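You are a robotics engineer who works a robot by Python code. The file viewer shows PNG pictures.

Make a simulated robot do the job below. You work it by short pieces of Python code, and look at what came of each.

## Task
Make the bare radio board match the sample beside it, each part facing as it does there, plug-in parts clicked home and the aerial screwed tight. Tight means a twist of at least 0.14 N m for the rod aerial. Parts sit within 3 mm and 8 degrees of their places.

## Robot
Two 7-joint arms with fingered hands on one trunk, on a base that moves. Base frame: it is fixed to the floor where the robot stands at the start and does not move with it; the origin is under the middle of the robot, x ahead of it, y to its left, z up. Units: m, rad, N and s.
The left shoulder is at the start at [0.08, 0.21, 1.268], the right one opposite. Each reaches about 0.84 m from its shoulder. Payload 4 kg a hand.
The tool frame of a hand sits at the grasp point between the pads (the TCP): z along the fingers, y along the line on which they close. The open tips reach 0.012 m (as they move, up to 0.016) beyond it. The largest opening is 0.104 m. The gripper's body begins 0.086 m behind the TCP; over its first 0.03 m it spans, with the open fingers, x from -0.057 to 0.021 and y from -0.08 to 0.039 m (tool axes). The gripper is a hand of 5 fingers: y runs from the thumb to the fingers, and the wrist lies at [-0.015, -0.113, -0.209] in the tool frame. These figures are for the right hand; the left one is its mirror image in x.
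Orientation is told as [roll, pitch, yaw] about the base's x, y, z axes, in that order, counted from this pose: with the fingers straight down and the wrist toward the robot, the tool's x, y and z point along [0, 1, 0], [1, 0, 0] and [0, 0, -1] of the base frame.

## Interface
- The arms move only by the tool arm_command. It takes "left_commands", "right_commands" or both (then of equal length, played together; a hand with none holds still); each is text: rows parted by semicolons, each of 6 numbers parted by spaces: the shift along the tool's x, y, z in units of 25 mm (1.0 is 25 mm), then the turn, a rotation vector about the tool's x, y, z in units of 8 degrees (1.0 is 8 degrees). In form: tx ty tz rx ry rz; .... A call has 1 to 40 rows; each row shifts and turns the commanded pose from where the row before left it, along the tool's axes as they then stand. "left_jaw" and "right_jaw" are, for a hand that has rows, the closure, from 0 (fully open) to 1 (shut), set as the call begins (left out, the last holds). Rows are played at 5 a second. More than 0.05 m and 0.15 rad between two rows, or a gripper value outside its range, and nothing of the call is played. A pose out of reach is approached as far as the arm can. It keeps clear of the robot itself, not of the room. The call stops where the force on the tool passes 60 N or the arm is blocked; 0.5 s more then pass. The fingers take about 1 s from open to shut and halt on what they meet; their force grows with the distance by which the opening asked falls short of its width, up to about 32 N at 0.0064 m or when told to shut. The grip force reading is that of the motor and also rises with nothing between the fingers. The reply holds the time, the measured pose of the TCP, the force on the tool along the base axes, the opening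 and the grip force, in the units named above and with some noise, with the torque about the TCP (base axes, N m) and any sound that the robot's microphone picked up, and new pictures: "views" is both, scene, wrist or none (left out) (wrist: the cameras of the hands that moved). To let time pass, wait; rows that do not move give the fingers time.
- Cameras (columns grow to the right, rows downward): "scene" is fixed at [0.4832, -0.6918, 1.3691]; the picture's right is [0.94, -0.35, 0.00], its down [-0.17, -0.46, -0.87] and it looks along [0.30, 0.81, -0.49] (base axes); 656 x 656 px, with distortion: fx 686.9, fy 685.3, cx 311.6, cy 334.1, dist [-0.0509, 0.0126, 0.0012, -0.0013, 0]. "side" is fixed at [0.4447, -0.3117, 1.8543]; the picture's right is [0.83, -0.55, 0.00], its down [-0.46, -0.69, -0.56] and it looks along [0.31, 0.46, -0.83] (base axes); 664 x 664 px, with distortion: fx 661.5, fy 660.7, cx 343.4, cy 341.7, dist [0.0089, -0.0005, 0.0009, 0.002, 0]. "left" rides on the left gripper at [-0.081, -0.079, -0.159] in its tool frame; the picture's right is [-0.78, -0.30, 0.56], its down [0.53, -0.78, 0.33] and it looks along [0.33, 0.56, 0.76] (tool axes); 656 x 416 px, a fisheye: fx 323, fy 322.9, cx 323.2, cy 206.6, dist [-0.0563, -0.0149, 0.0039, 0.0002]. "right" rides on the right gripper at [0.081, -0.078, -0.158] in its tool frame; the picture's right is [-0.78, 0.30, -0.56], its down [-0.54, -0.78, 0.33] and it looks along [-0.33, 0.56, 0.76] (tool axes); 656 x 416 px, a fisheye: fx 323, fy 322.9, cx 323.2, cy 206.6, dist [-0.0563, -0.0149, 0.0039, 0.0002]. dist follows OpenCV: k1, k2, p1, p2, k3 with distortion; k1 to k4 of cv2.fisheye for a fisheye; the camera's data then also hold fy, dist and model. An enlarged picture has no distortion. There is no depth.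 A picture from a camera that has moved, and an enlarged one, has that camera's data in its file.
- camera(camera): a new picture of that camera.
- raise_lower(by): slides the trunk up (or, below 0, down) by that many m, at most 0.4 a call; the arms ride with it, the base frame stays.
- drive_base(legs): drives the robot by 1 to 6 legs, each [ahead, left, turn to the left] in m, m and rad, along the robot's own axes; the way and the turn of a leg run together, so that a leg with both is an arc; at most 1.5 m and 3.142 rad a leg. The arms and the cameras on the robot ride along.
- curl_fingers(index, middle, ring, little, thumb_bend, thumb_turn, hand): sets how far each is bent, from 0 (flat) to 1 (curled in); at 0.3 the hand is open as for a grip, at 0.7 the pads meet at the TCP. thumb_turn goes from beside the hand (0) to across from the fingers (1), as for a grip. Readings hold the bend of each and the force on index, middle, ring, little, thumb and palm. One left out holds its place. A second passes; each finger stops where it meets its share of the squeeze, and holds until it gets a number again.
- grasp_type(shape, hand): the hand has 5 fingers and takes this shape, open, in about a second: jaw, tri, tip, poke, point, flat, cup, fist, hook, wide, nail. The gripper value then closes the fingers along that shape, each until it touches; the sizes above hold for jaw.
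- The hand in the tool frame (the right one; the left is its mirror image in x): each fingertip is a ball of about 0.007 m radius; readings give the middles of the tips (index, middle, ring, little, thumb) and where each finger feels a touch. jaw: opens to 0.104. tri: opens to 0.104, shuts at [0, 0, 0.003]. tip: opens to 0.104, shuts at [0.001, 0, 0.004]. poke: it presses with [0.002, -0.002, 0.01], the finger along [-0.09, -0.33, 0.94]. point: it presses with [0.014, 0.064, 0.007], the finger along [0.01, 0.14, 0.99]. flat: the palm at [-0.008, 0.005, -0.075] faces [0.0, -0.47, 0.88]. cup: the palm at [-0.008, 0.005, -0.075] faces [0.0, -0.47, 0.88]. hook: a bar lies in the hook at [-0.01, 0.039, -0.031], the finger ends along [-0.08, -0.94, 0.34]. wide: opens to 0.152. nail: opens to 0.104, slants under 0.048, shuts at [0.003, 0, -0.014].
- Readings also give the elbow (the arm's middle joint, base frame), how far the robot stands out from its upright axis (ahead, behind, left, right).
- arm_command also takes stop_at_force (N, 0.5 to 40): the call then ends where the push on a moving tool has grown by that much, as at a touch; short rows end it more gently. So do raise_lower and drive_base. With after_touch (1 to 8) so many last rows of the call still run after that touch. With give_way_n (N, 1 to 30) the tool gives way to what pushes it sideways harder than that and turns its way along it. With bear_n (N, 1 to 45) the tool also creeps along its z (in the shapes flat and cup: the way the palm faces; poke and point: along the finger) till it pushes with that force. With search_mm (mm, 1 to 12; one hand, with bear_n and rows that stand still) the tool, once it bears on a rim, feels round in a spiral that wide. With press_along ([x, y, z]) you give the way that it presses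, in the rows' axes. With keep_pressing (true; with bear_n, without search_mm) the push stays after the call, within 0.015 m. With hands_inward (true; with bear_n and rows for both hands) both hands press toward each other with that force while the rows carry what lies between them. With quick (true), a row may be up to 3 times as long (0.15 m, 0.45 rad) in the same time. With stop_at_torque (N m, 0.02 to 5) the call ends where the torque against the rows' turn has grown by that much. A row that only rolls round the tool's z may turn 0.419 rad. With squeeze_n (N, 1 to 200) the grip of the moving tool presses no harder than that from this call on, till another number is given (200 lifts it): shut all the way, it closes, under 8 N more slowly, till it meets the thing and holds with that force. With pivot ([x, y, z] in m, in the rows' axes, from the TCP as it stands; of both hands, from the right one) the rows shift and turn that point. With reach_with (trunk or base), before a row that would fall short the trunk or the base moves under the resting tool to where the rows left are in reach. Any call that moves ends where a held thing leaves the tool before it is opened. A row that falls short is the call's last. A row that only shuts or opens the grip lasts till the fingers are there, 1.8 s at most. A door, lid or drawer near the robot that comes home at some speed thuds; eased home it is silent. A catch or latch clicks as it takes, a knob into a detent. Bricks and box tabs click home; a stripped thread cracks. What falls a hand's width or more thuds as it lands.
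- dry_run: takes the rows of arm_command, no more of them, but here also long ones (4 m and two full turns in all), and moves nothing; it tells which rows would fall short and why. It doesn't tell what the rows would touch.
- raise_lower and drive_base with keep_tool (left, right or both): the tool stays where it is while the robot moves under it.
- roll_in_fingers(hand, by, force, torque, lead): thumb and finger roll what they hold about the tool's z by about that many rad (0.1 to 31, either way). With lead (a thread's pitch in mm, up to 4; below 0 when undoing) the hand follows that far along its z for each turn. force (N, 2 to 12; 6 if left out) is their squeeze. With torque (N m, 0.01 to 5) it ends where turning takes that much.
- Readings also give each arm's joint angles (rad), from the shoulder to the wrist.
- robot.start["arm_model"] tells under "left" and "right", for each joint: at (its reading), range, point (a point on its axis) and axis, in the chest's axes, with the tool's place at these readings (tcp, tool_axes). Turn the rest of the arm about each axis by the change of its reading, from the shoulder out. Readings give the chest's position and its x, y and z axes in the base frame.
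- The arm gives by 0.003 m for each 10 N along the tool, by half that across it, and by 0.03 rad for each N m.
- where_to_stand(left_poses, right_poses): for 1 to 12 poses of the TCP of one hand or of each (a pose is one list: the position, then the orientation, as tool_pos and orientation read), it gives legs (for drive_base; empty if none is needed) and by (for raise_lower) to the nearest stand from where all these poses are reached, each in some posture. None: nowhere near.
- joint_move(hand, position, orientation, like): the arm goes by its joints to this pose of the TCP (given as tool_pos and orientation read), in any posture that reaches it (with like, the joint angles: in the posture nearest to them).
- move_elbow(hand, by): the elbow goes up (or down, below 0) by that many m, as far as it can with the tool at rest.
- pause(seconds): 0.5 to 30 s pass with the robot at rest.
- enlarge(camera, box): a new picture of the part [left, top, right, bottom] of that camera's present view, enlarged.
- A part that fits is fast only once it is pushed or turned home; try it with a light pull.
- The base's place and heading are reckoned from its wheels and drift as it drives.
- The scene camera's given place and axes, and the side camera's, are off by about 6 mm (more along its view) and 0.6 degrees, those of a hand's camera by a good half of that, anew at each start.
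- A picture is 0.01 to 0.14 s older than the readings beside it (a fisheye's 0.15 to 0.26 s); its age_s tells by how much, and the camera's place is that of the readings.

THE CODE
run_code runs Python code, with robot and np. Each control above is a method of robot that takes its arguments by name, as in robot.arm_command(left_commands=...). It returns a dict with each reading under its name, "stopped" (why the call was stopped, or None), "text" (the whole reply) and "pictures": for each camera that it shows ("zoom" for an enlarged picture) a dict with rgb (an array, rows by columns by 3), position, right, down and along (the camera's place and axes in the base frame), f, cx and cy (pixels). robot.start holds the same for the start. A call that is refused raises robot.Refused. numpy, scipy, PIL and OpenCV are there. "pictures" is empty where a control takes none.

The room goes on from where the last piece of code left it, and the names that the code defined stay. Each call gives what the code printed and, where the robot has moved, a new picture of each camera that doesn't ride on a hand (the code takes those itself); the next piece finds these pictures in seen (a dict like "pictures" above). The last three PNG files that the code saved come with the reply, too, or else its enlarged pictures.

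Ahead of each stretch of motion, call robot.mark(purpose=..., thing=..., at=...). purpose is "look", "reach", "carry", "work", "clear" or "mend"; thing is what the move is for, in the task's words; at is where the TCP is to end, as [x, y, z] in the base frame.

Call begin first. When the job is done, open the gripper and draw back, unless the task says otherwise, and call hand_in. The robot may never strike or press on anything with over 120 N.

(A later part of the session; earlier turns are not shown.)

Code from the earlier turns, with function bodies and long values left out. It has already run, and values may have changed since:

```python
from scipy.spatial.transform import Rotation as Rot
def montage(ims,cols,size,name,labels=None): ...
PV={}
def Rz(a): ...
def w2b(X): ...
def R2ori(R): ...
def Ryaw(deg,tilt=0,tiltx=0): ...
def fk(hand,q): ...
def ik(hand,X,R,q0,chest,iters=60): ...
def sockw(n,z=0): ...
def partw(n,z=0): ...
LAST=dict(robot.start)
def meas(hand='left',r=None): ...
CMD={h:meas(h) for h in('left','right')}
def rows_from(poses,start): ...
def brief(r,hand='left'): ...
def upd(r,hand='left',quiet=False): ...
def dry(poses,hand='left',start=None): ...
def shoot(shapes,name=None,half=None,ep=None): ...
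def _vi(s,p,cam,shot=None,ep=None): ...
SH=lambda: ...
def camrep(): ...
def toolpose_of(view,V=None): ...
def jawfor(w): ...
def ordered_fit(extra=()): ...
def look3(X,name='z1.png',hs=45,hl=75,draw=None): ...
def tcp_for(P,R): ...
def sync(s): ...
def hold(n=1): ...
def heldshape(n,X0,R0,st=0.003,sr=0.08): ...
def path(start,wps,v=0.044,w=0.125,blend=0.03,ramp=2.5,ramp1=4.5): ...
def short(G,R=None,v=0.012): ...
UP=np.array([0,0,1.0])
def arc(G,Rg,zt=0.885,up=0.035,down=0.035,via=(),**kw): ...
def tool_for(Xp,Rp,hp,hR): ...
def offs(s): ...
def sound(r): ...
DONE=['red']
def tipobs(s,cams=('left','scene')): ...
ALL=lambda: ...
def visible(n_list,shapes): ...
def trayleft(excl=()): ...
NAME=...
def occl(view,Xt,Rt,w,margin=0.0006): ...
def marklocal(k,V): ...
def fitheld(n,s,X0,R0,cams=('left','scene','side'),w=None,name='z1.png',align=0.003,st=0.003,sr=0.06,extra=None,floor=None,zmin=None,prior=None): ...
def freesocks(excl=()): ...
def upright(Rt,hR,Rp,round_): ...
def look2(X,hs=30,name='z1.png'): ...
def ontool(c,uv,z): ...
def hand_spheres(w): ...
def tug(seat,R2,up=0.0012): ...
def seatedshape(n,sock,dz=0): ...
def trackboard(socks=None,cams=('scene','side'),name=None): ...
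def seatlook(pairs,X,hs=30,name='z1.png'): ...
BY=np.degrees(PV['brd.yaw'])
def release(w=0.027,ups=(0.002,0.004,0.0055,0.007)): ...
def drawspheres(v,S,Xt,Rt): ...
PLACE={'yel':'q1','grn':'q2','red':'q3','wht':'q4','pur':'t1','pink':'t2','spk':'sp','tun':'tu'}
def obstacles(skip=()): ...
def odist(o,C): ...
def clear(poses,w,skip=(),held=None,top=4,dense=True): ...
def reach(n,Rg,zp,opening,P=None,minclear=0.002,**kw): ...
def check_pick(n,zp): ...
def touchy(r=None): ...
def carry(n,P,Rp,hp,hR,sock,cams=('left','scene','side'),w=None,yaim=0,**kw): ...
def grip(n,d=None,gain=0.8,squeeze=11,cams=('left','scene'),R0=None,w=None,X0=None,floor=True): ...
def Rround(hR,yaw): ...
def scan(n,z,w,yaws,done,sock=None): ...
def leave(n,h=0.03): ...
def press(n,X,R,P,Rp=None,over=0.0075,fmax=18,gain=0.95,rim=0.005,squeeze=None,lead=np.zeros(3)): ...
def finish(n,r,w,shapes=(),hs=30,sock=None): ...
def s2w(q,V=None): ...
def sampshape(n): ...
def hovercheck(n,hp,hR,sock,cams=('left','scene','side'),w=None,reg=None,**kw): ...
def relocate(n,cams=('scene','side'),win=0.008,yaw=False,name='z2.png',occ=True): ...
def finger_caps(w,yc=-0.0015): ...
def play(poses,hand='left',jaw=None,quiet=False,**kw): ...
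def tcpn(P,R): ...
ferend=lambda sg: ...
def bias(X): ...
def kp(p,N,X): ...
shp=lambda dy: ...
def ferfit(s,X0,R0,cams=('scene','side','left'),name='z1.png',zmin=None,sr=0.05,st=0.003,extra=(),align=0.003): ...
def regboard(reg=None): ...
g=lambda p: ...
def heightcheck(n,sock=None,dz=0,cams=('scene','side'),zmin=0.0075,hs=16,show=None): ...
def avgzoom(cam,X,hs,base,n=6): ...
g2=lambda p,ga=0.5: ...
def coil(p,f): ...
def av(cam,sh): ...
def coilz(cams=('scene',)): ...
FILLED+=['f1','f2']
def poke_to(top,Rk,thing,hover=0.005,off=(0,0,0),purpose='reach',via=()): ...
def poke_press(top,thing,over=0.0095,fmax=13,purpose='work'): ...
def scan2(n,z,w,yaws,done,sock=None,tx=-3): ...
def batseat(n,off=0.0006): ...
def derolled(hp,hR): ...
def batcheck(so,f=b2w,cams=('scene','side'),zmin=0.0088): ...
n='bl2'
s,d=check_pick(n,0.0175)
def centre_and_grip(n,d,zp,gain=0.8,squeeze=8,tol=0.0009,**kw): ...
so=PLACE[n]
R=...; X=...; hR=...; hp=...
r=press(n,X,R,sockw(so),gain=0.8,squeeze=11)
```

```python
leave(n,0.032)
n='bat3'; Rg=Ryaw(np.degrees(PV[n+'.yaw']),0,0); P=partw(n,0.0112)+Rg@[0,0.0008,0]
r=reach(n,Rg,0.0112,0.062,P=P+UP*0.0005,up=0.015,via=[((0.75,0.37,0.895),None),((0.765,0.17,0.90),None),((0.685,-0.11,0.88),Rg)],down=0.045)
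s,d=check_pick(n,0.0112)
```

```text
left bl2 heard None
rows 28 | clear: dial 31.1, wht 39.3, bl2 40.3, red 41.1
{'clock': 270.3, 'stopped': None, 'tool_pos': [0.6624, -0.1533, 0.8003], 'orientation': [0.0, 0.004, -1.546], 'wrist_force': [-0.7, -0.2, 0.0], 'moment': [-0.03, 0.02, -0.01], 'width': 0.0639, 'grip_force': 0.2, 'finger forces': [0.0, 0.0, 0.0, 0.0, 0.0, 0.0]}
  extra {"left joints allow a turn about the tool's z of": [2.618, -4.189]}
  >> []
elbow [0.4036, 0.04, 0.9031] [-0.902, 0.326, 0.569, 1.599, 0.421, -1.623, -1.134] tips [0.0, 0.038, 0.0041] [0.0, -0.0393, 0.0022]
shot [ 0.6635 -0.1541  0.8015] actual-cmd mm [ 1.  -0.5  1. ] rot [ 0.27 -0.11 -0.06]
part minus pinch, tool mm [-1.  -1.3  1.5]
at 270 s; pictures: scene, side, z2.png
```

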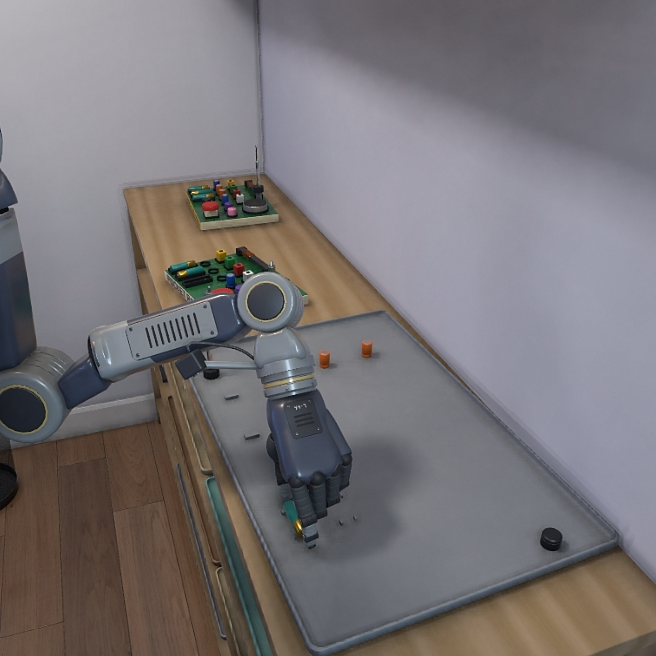

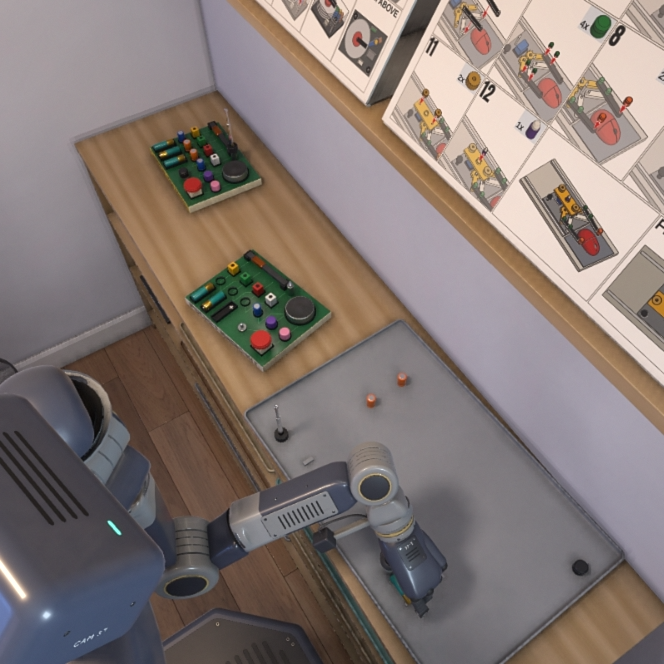

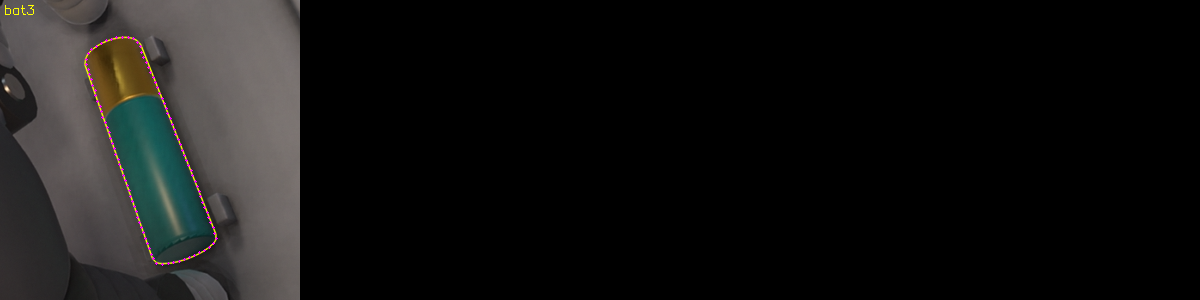

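```python
hp,hR=grip(n,d=d+[0,0.0008,0],gain=0.7,squeeze=10,w=0.049,X0=partw(n))
hp,hR=derolled(hp,hR); print(hp)
t=LAST['left_touch']; assert t[0] and t[4] and abs(hp[0])<0.0025 and 0.012<hp[2]<0.0158
Ps,Rp=batseat(n,0.0005)
via=[((0.685,-0.10,0.888),None),((0.765,0.20,0.895),None),((0.70,0.42,0.88),Ryaw(BY))]
X,R,hp,hR=carry(n,Ps+UP*0.0095,Rp,hp,hR,PLACE[n],w=0.049,via=via)
print('from seat',((w2b(X+R@[0,0,0.007])-w2b(Ps+UP*0.007))*1e3).round(2))
```

```text
{'clock': 272.2, 'stopped': None, 'tool_pos': [0.6617, -0.1534, 0.7976], 'orientation': [-0.002, 0.004, -1.546], 'wrist_force': [-0.3, -0.1, 0.9], 'moment': [0.01, -0.04, 0.03], 'width': 0.046, 'grip_force': 10.0, 'finger forces': [5.2, 0.0, 0.1, 0.1, 5.3, 0.0]}
  extra {'left_mean force': [0.0, 0.0, -0.11], 'left_touch': [[-0.0006, 0.0247, 0.0043], None, None, None, [-0.0002, -0.0253, 0.0032]], 'right_mean force': [-0.03, -0.26, -0.01], "left joints allow a turn about the tool's z of": [2.618, -4.189]}
  >> []
held bat3 base [ 0.6629 -0.1524  0.7855] tilt/yaw [ -0.    0.4 -88. ] in tool mm [ 0.2 -0.6 13.7] sd [0.12, 0.46, 0.27] [1.2, 1.4, 0.5]
shot [ 0.6627 -0.153   0.7992] actual-cmd mm [ 0.8  0.1 -0.2] rot [ 0.23 -0.12 -0.21]
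[ 0.0002 -0.0006  0.0137]
rows 21 | clear: h3 6.1, h2 21.0, bat1 22.6, red 27.5
{'clock': 277.5, 'stopped': None, 'tool_pos': [0.6841, 0.4691, 0.8292], 'orientation': [0.006, -0.003, 0.19], 'wrist_force': [0.7, 1.1, 0.6], 'moment': [0.0, -0.02, 0.0], 'width': 0.0432, 'grip_force': 9.6, 'finger forces': [9.4, 0.1, 0.1, 0.0, 9.5, 0.0]}
  extra {'left_touch': [[0.0005, 0.0244, 0.0041], None, None, None, [0.0002, -0.0254, 0.0024]], "left joints allow a turn about the tool's z of": [1.745, -3.316]}
  >> []
elbow [0.5388, 0.1742, 0.954] [0.436, 0.705, 0.986, 1.398, 0.026, -1.555, -1.183]
shot [0.6838 0.4697 0.8296] actual-cmd mm [0.2 0.6 2.2] rot [ 0.39 -0.08  0.09]
held bat3 base [0.6834 0.4688 0.8164] tilt/yaw [-1.2 -0.8 12.9] in tool mm [-0.6 -1.  12.3] sd [0.14, 0.18, 0.15] [3.2, 0.8, 0.5]
from socket (board axes, mm) [-0.2  -0.41 14.27] board yaw 11.5
from seat [ 0.21 -0.26 12.27]
at 278 s; pictures: scene, side, z3.png, z2.png, z1.png
```

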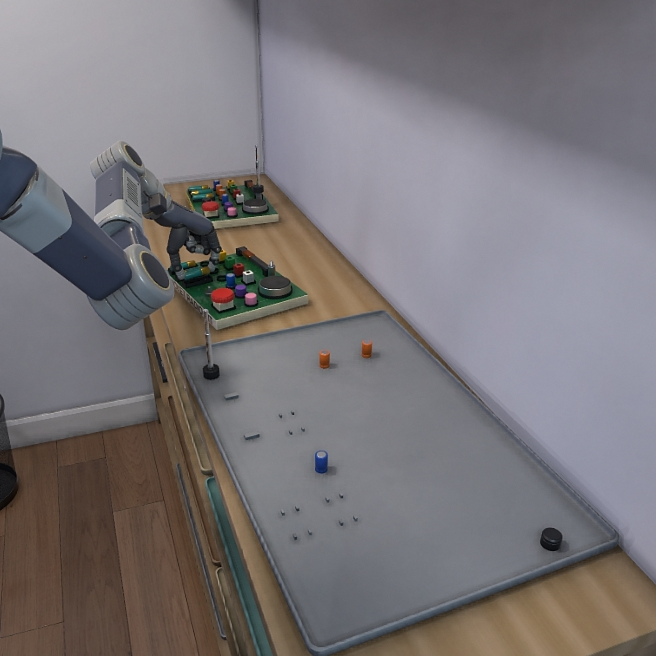

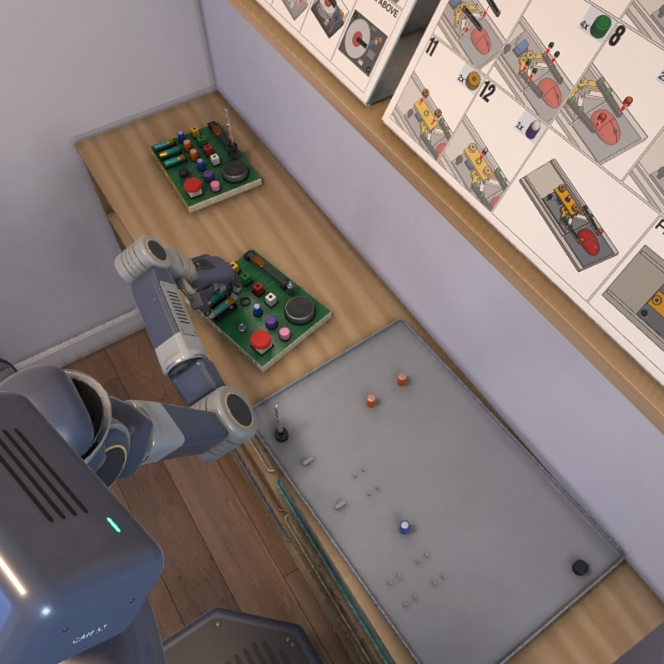

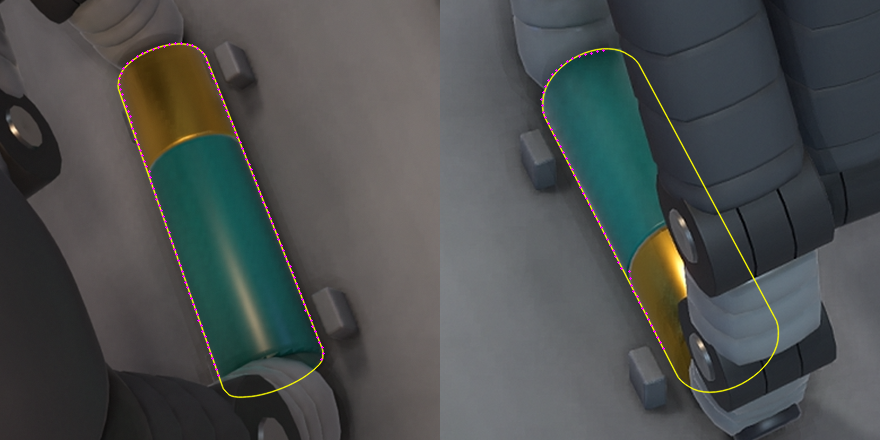

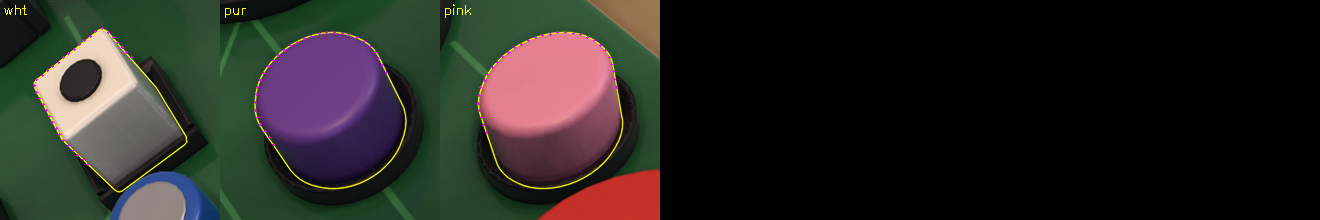

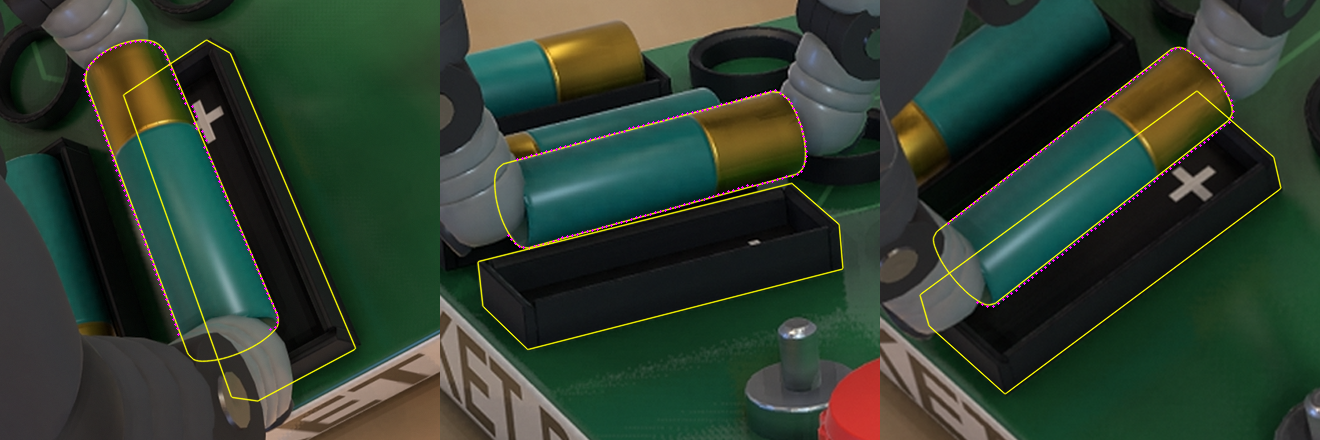

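```python
Rp=Rz(PV['brd.yaw'])@Rot.from_euler('x',Rot.from_matrix(R).as_euler('xyz')[0]).as_matrix()
r=press(n,X,R,Ps,Rp=Rp,rim=0.0061,gain=0.85,over=0.002,fmax=9)
X,R,hp,hR=hovercheck(n,hp,hR,PLACE[n],w=0.049,zmin=PV['brd.z']+0.009)
e=(w2b(X+R@[0,0,0.007])-w2b(Ps+UP*0.007))*1e3; print('from seat',e.round(2))
if e[2]<2.5:
    robot.mark(purpose='clear',thing=NAME[n],at=(CMD['left'][0]+UP*0.006).round(4).tolist())
    r=release(0.060,ups=(0.0015,0.003,0.0045,0.006))
    montage(batcheck('h3'),2,500,'z3.png')
```

```text
{'clock': 279.4, 'stopped': None, 'tool_pos': [0.684, 0.4694, 0.818], 'orientation': [0.003, 0.004, 0.173], 'wrist_force': [0.1, -0.9, 5.9], 'moment': [0.0, 0.01, 0.04], 'width': 0.043, 'grip_force': 9.6, 'finger forces': [11.4, 0.1, 0.0, 0.0, 10.6, 0.1]}
  extra {'left_touch': [[0.0007, 0.0262, 0.005], None, None, None, [0.0013, -0.0251, 0.0041]], "left joints allow a turn about the tool's z of": [1.571, -3.316]}
  >> []
seat z expected 0.8165 now 0.818
shot [0.6835 0.4682 0.8181] actual-cmd mm [ 0.  -1.2  5. ] rot [ 0.19 -0.19  0.14]
held bat3 base [0.6829 0.4689 0.8047] tilt/yaw [-1.3 -0.2  9.3] in tool mm [ 0.8 -0.4 13.2] sd [0.13, 0.17, 0.15] [3.4, 0.8, 0.5]
from socket (board axes, mm) [-0.7  -0.21  2.59] board yaw 11.5
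from seat [-0.23 -0.05  0.58]
released 0.0621 [0.1, 0.0, 0.0, 0.1, 0.0, 0.0] [0.2, -0.6, 0.1] [0.683, 0.4683, 0.8199] HEARD None 280.7
h3 b2w offset mm [-0.7, -0.06, -0.11] pitch -1.15
at 281 s; pictures: scene, side, z2.png, z1.png, z3.png
```

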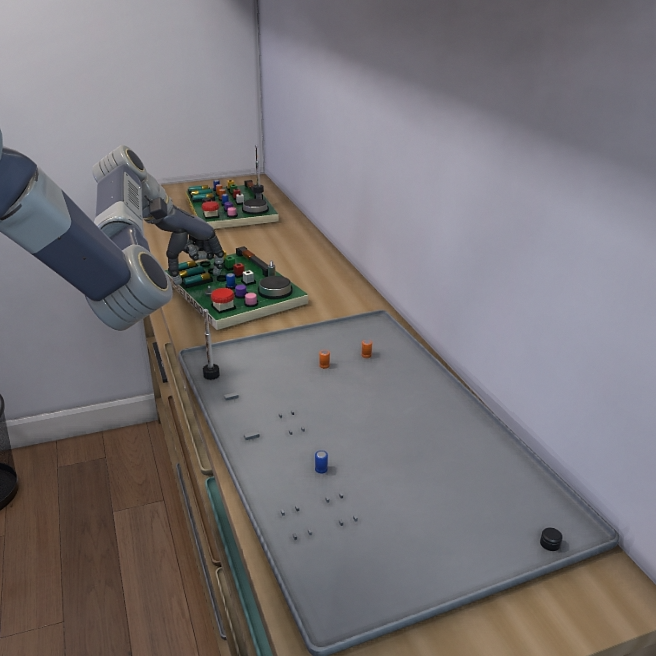

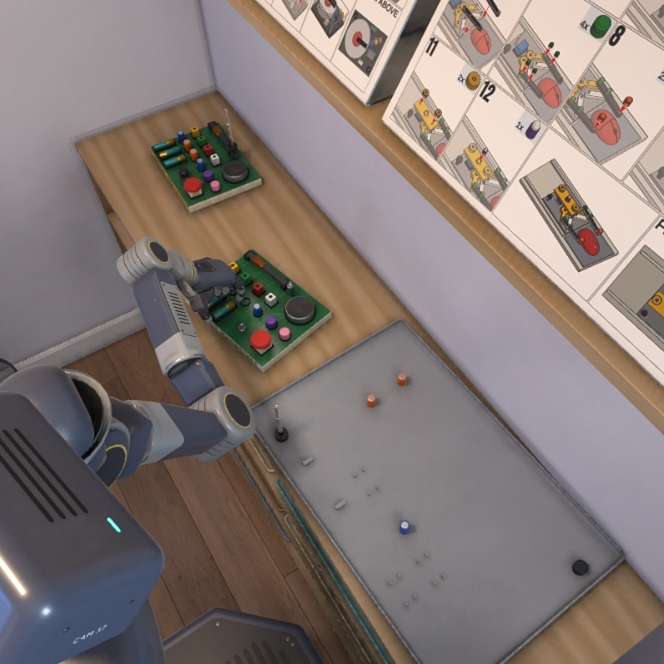

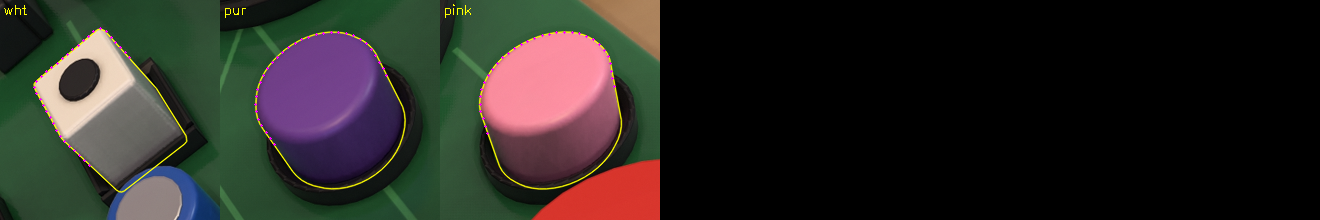

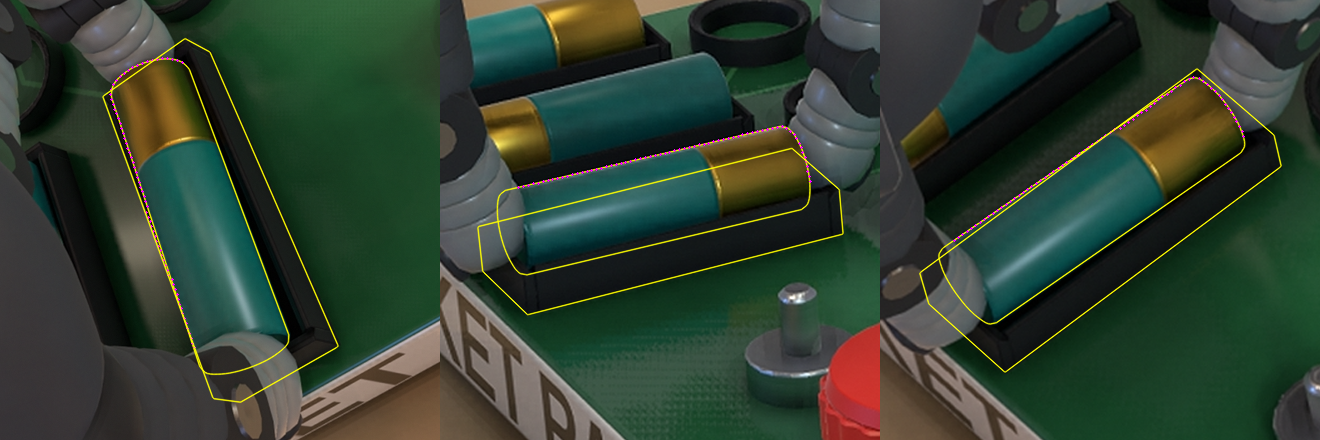

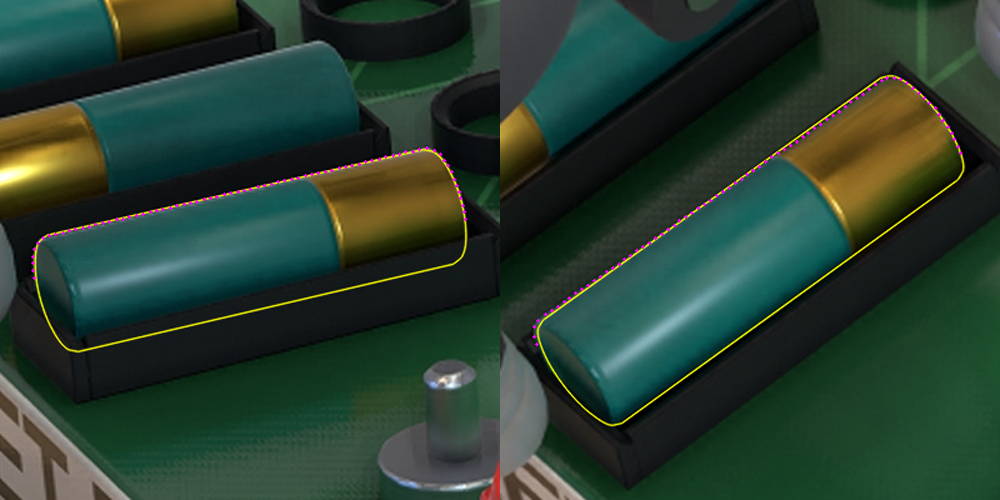

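```python
DONE.append(n); FILLED.append(PLACE[n]); leave(n,0.022)
n='bl1'; Rg=Ryaw(25,0,-3)
r=reach(n,Rg,0.0185,0.030,P=partw(n,0.0175)+[-0.0005,0.0012,0],up=0.02,via=[((0.71,0.40,0.89),None),((0.76,0.19,0.895),None),((0.73,-0.04,0.875),Rg)],down=0.035)
s,d=check_pick(n,0.0185)
```

```text
left bat3 heard None
rows 18 | clear: bl2 37.9, bat3 42.3, dial 46.6, h3 46.8
{'clock': 286.2, 'stopped': None, 'tool_pos': [0.7226, -0.0765, 0.8062], 'orientation': [0.005, -0.052, 0.437], 'wrist_force': [-0.1, 0.2, 0.4], 'moment': [-0.01, 0.0, 0.0], 'width': 0.0292, 'grip_force': 0.1, 'finger forces': [0.0, 0.0, 0.0, 0.1, 0.0, 0.1]}
  extra {"left joints allow a turn about the tool's z of": [2.618, -2.443]}
  >> []
elbow [0.3688, 0.0371, 0.9004] [-1.321, 0.288, 0.688, 1.656, -0.778, -1.489, 0.963] tips [0.0002, 0.0217, 0.0037] [-0.0003, -0.0231, 0.0033]
shot [ 0.7231 -0.0774  0.8064] actual-cmd mm [ 1.5 -0.8  0.1] rot [ 0.29  0.08 -0.04]
part minus pinch, tool mm [ 0.  -1.  -0.9]
at 286 s; pictures: scene, side, z2.png
```

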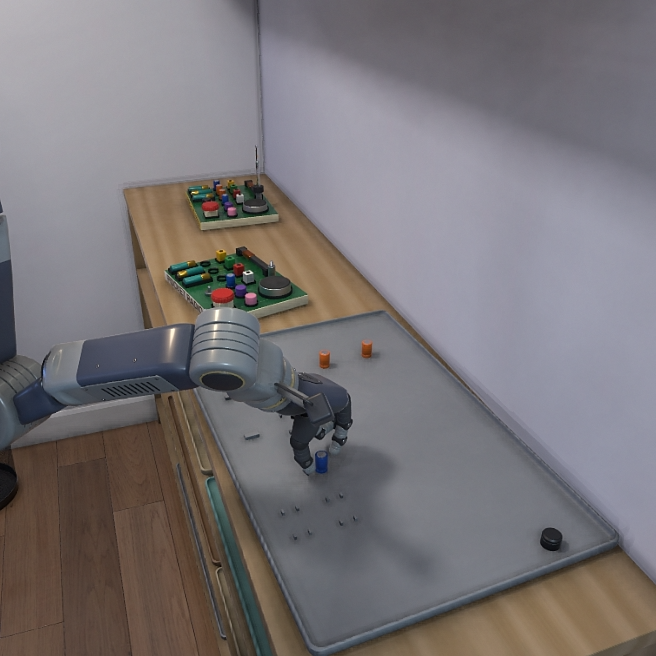

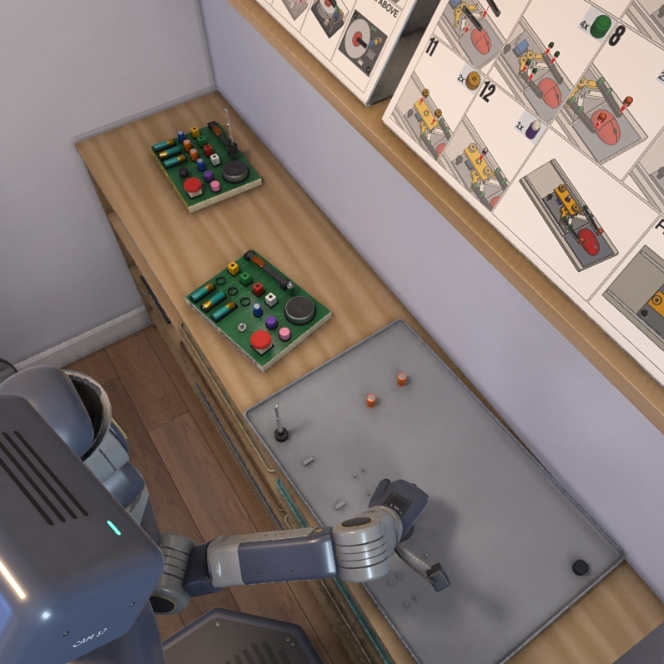

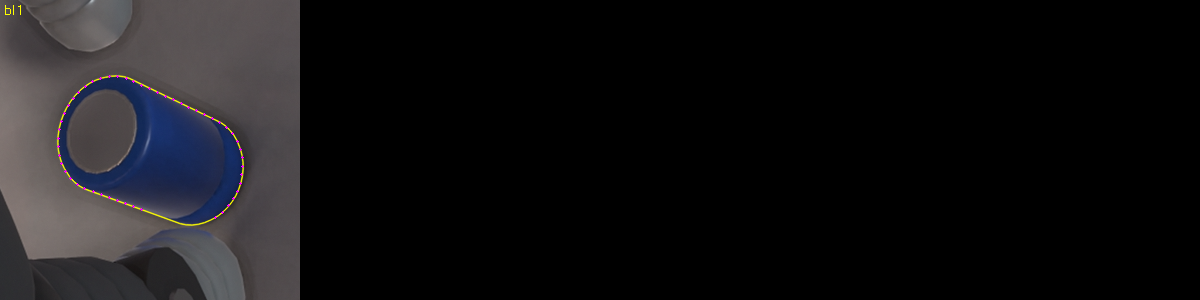

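```python
hp,hR=grip(n,d=None,squeeze=8)
print(LAST['chest position'],LAST['chest axes'])
def elbowcircle(G,R):
    Xt,Rt=meas(); E=np.array(LAST['left_elbow']); W0=Xt+Rt@[0.015,-0.113,-0.209]
    S=np.array([0.2835+0.08,-0.104+0.21,1.268+LAST['chest position'][2]-robot.start['chest position'][2]])
    a,b=np.linalg.norm(E-S),np.linalg.norm(W0-E); W=G+R@[0.015,-0.113,-0.209]; L=np.linalg.norm(W-S); u=(W-S)/L
    x=(a*a-b*b+L*L)/(2*L); rad=np.sqrt(max(a*a-x*x,0)); e1=-UP+u*(u@UP); e1/=np.linalg.norm(e1); e2=np.cross(u,e1); top=partw('nut',0.113); out=[]
    for ph in np.radians(np.arange(-60,61,15)):
        E=S+u*x+rad*(np.cos(ph)*e1+np.sin(ph)*e2); ds=[np.linalg.norm(E+(W-E)*t-top)-(0.062 if t<0.1 else 0.045) for t in np.linspace(0,1,21)]
        out.append((round(np.degrees(ph)),E.round(3).tolist(),round(min(ds)*1e3)))
    print(a,b,S); [print('  ',o) for o in out]
so=PLACE[n]; G,Rg=tool_for(sockw(so,0.0),Rround(hR,BY+55),hp,hR); elbowcircle(G,Rg)
R=Ryaw(BY+50,0,-3); elbowcircle(tcp_for(sockw('c3',0.018),R),R)
```

```text
{'clock': 287.7, 'stopped': None, 'tool_pos': [0.7226, -0.0765, 0.8061], 'orientation': [0.005, -0.052, 0.437], 'wrist_force': [-0.4, 0.1, 0.6], 'moment': [0.01, 0.03, 0.02], 'width': 0.0116, 'grip_force': 8.4, 'finger forces': [7.9, 0.0, 0.0, 0.0, 8.0, 0.0]}
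  extra {'left_mean force': [-0.12, -0.12, 0.07], 'left_touch': [[-0.0009, 0.008, 0.0039], None, None, None, [-0.0003, -0.0074, 0.0026]], 'right_mean force': [-0.02, -0.04, 0.17], "left joints allow a turn about the tool's z of": [2.618, -2.443]}
  >> []
held bl1 base [ 0.7243 -0.0768  0.7855] tilt/yaw [-0.7 -0.2  0.1] in tool mm [-0.7 -0.3 20.8] sd [0.14, 0.32, 0.28] [0.4, 0.4, 3.2]
shot [ 0.7232 -0.0766  0.8063] actual-cmd mm [1.6 0.  0. ] rot [ 0.35  0.08 -0.05]
[0.2845, -0.1006, 1.192] [[1.0, -0.0009, -0.0011], [0.0009, 1.0, 0.0007], [0.0011, -0.0007, 1.0]]
0.2991897558406705 0.3015087178764745 [0.3635 0.106  1.1915]
   (-60, [0.608, 0.137, 1.021], 68)
   (-45, [0.576, 0.146, 0.985], 48)
   (-30, [0.54, 0.164, 0.957], 52)
   (-15, [0.502, 0.189, 0.94], 79)
   (0, [0.464, 0.22, 0.934], 118)
   (15, [0.43, 0.254, 0.94], 159)
   (30, [0.4, 0.288, 0.957], 189)
   (45, [0.378, 0.322, 0.985], 212)
   (60, [0.365, 0.352, 1.021], 228)
0.2991897558406705 0.3015087178764745 [0.3635 0.106  1.1915]
   (-60, [0.6, 0.071, 1.012], 76)
   (-45, [0.566, 0.085, 0.972], 57)
   (-30, [0.527, 0.11, 0.941], 57)
   (-15, [0.487, 0.142, 0.921], 74)
   (0, [0.449, 0.181, 0.915], 101)
   (15, [0.415, 0.224, 0.921], 129)
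   (30, [0.387, 0.268, 0.941], 153)
   (45, [0.368, 0.309, 0.972], 170)
   (60, [0.358, 0.345, 1.012], 180)
at 288 s; pictures: scene, side, z3.png
```

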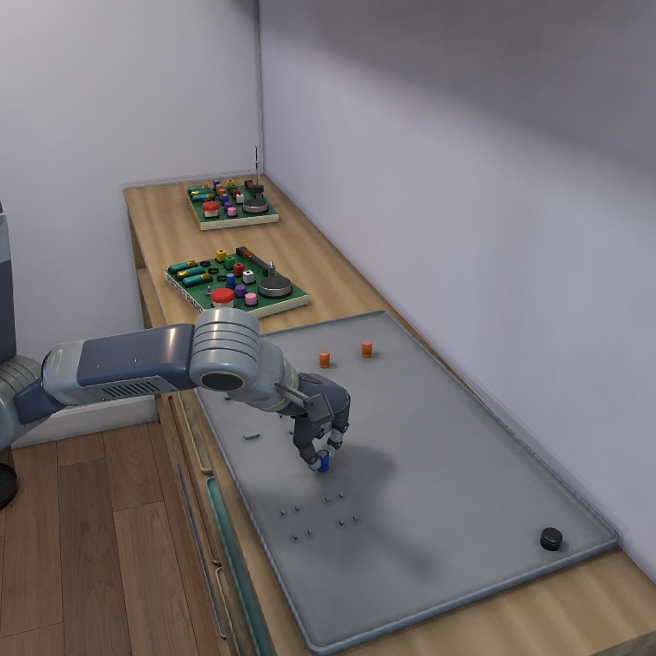

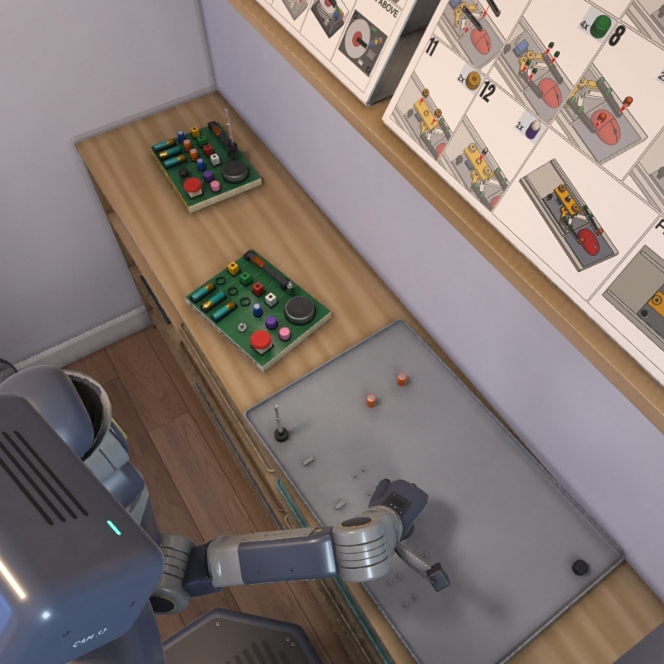

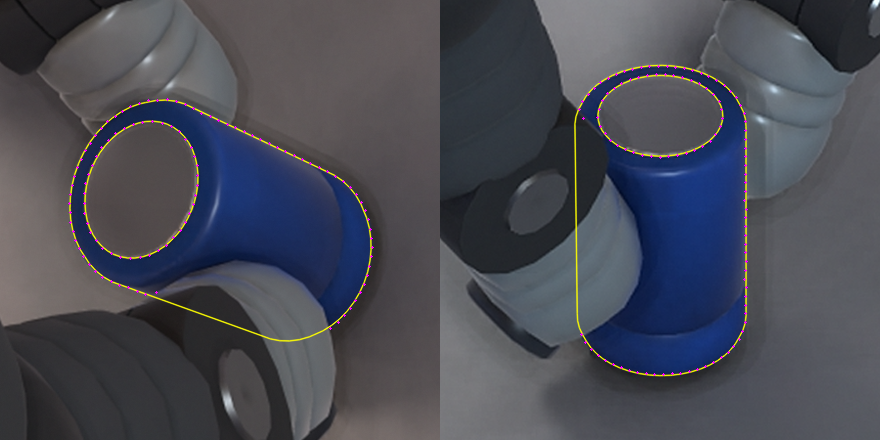

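```python
X,R,hp,hR=carry(n,sockw(so,0.0085),Rround(hR,BY+56),hp,hR,so,via=[((0.735,-0.03,0.885),None),((0.765,0.20,0.895),None),((0.722,0.50,0.885),Ryaw(BY+56,0,-3))],down=0.04)
```

```text
rows 20 | clear: bat2 11.6, h1 12.5, yel 13.3, h2 16.4
{'clock': 292.9, 'stopped': None, 'tool_pos': [0.716, 0.5445, 0.8333], 'orientation': [0.012, -0.058, 1.182], 'wrist_force': [0.2, -0.4, -0.6], 'moment': [-0.04, 0.01, -0.02], 'width': 0.0106, 'grip_force': 8.0, 'finger forces': [7.9, 0.0, 0.0, 0.0, 7.7, 0.0]}
  extra {'left_touch': [[-0.0009, 0.0078, 0.0041], None, None, None, [-0.0005, -0.008, 0.0031]], "left joints allow a turn about the tool's z of": [1.92, -1.571]}
  >> []
elbow [0.5701, 0.1525, 0.9785] [0.288, 0.796, 0.993, 1.258, -0.63, -1.025, -0.052]
shot [0.7154 0.5449 0.8342] actual-cmd mm [1.  0.7 2.7] rot [ 0.14 -0.2   0.07]
held bl1 base [0.717  0.5453 0.8136] tilt/yaw [-0.1 -0.8 43.2] in tool mm [-1.6 -0.3 20.2] sd [0.07, 0.19, 0.16] [0.6, 0.4, 3.3]
from socket (board axes, mm) [ 2.    0.06 11.48] board yaw 11.5
at 293 s; pictures: scene, side, z2.png, z1.png
```

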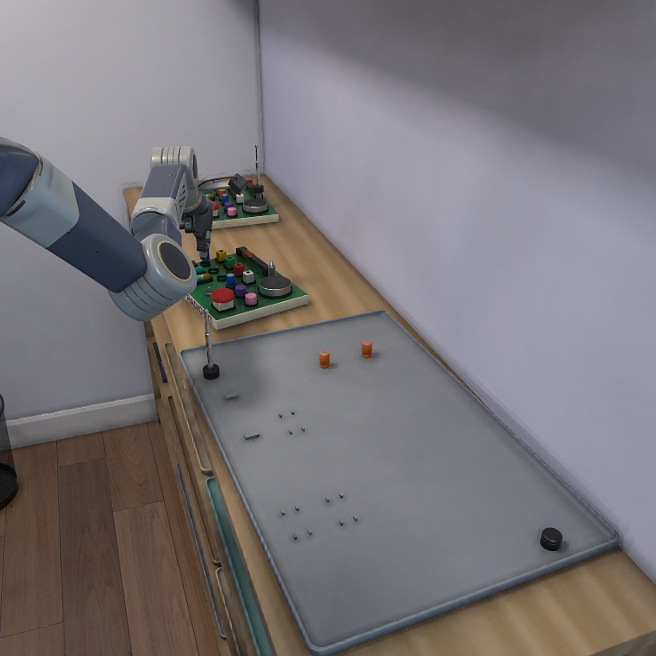

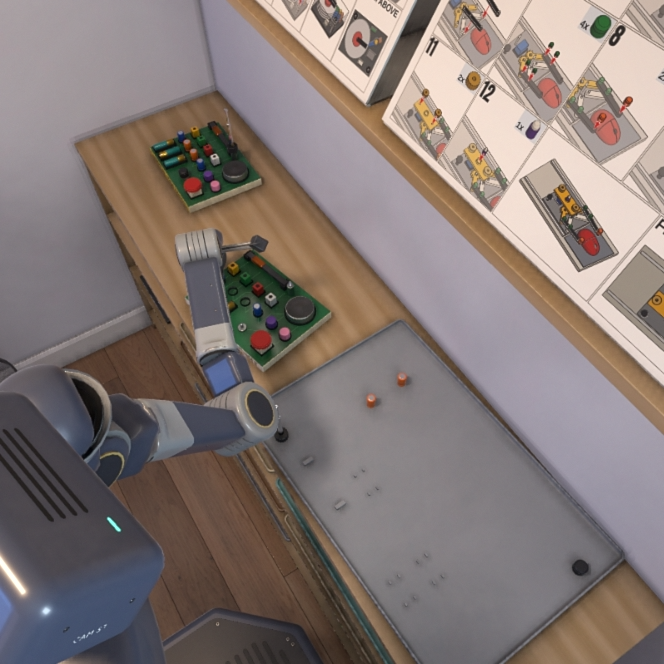

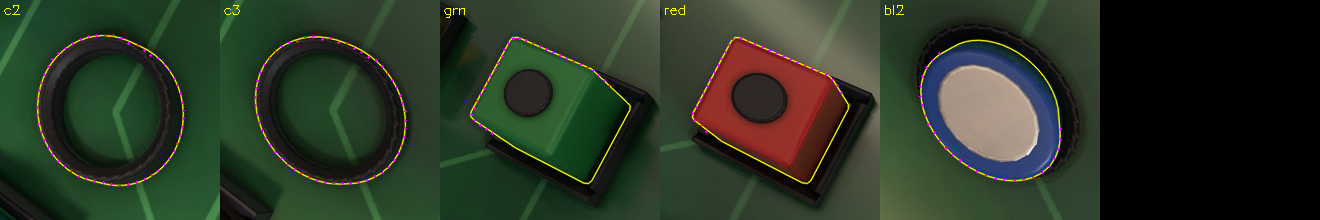

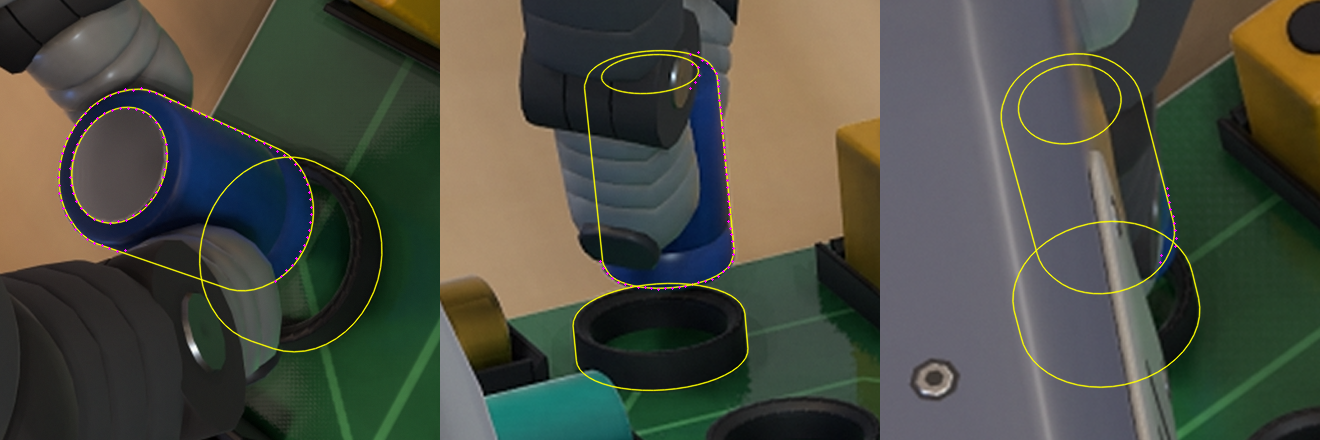

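```python
r=press(n,X,R,sockw(so),gain=0.75,squeeze=11)
finish(n,r,0.024)
```

```text
{'clock': 295.2, 'stopped': None, 'tool_pos': [0.7131, 0.5439, 0.8208], 'orientation': [0.023, -0.057, 1.182], 'wrist_force': [-0.5, 0.8, 11.3], 'moment': [0.04, -0.01, -0.03], 'width': 0.0118, 'grip_force': 10.8, 'finger forces': [13.0, 0.0, 0.0, 0.1, 12.2, 0.0]}
  extra {'left_touch': [[-0.001, 0.0086, 0.004], None, None, None, [0.0, -0.0071, 0.0034]], "left joints allow a turn about the tool's z of": [1.745, -1.396], 'heard': 'snap'}
  >> ['heard: snap']
seat z expected 0.8224 now 0.8208
released 0.0253 [0.1, 0.1, 0.0, 0.0, 0.0, 0.0] [0.0, 0.4, 0.0] [0.7147, 0.5436, 0.8212] HEARD None 296.5
at 296 s; pictures: scene, side, z1.png
```

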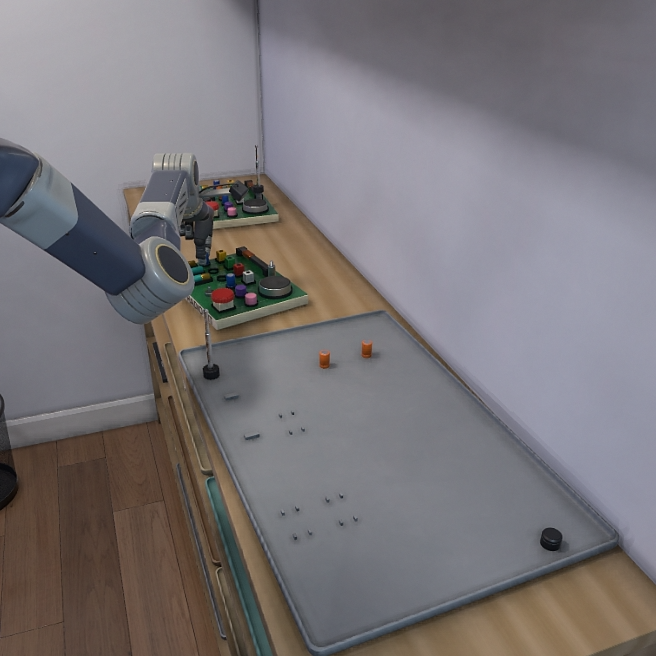

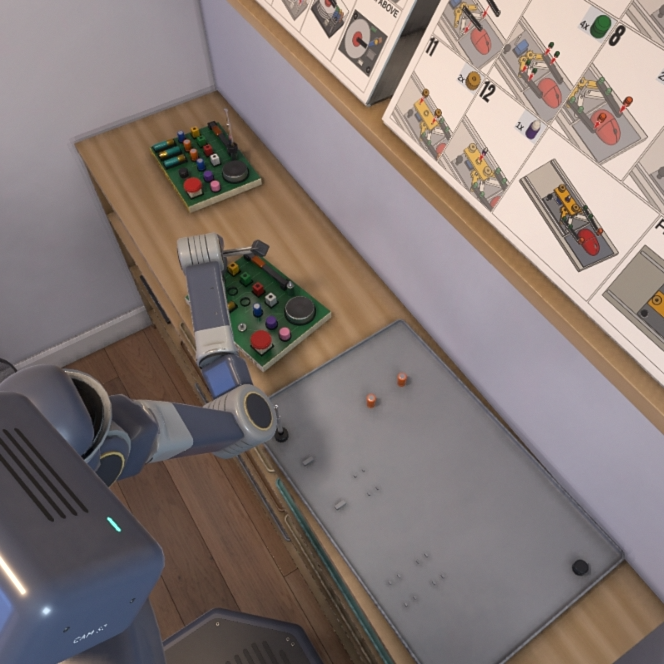

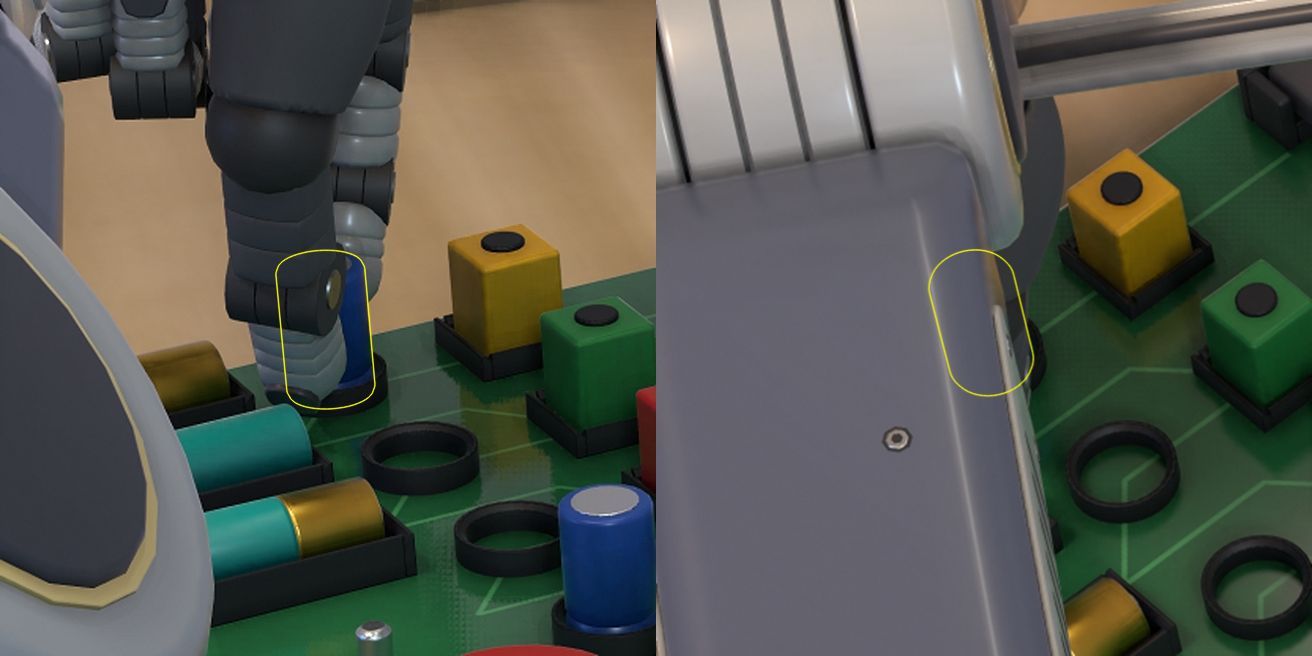

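```python
n='or1'; Rg=Ryaw(50,0,-3)
r=reach(n,Rg,0.019,0.029,P=partw(n,0.018)+[-0.0008,0.0008,0],up=0.04,via=[((0.735,0.47,0.888),None),((0.805,0.19,0.88),Rg)],down=0.035)
s,d=check_pick(n,0.019)
```

```text
rows 15 | clear: bl1 17.8, yel 25.4, bat1 28.9, bat2 33.2
{'clock': 300.4, 'stopped': None, 'tool_pos': [0.8105, 0.1436, 0.8069], 'orientation': [0.002, -0.054, 0.874], 'wrist_force': [-0.9, -0.1, 1.2], 'moment': [-0.02, -0.01, 0.01], 'width': 0.0293, 'grip_force': 0.1, 'finger forces': [0.0, 0.0, 0.0, 0.0, 0.1, 0.1]}
  extra {"left joints allow a turn about the tool's z of": [4.014, -2.269]}
  >> []
elbow [0.4407, 0.0074, 0.919] [-0.806, 0.459, 0.908, 1.545, -0.833, -1.295, 0.738] tips [0.0006, 0.022, 0.0041] [-0.0001, -0.0219, 0.003]
shot [0.8117 0.1439 0.8077] actual-cmd mm [ 0.6 -0.7  0.9] rot [0.31 0.09 0.08]
part minus pinch, tool mm [-0.3  0.  -0.1]
at 300 s; pictures: scene, side, z2.png
```

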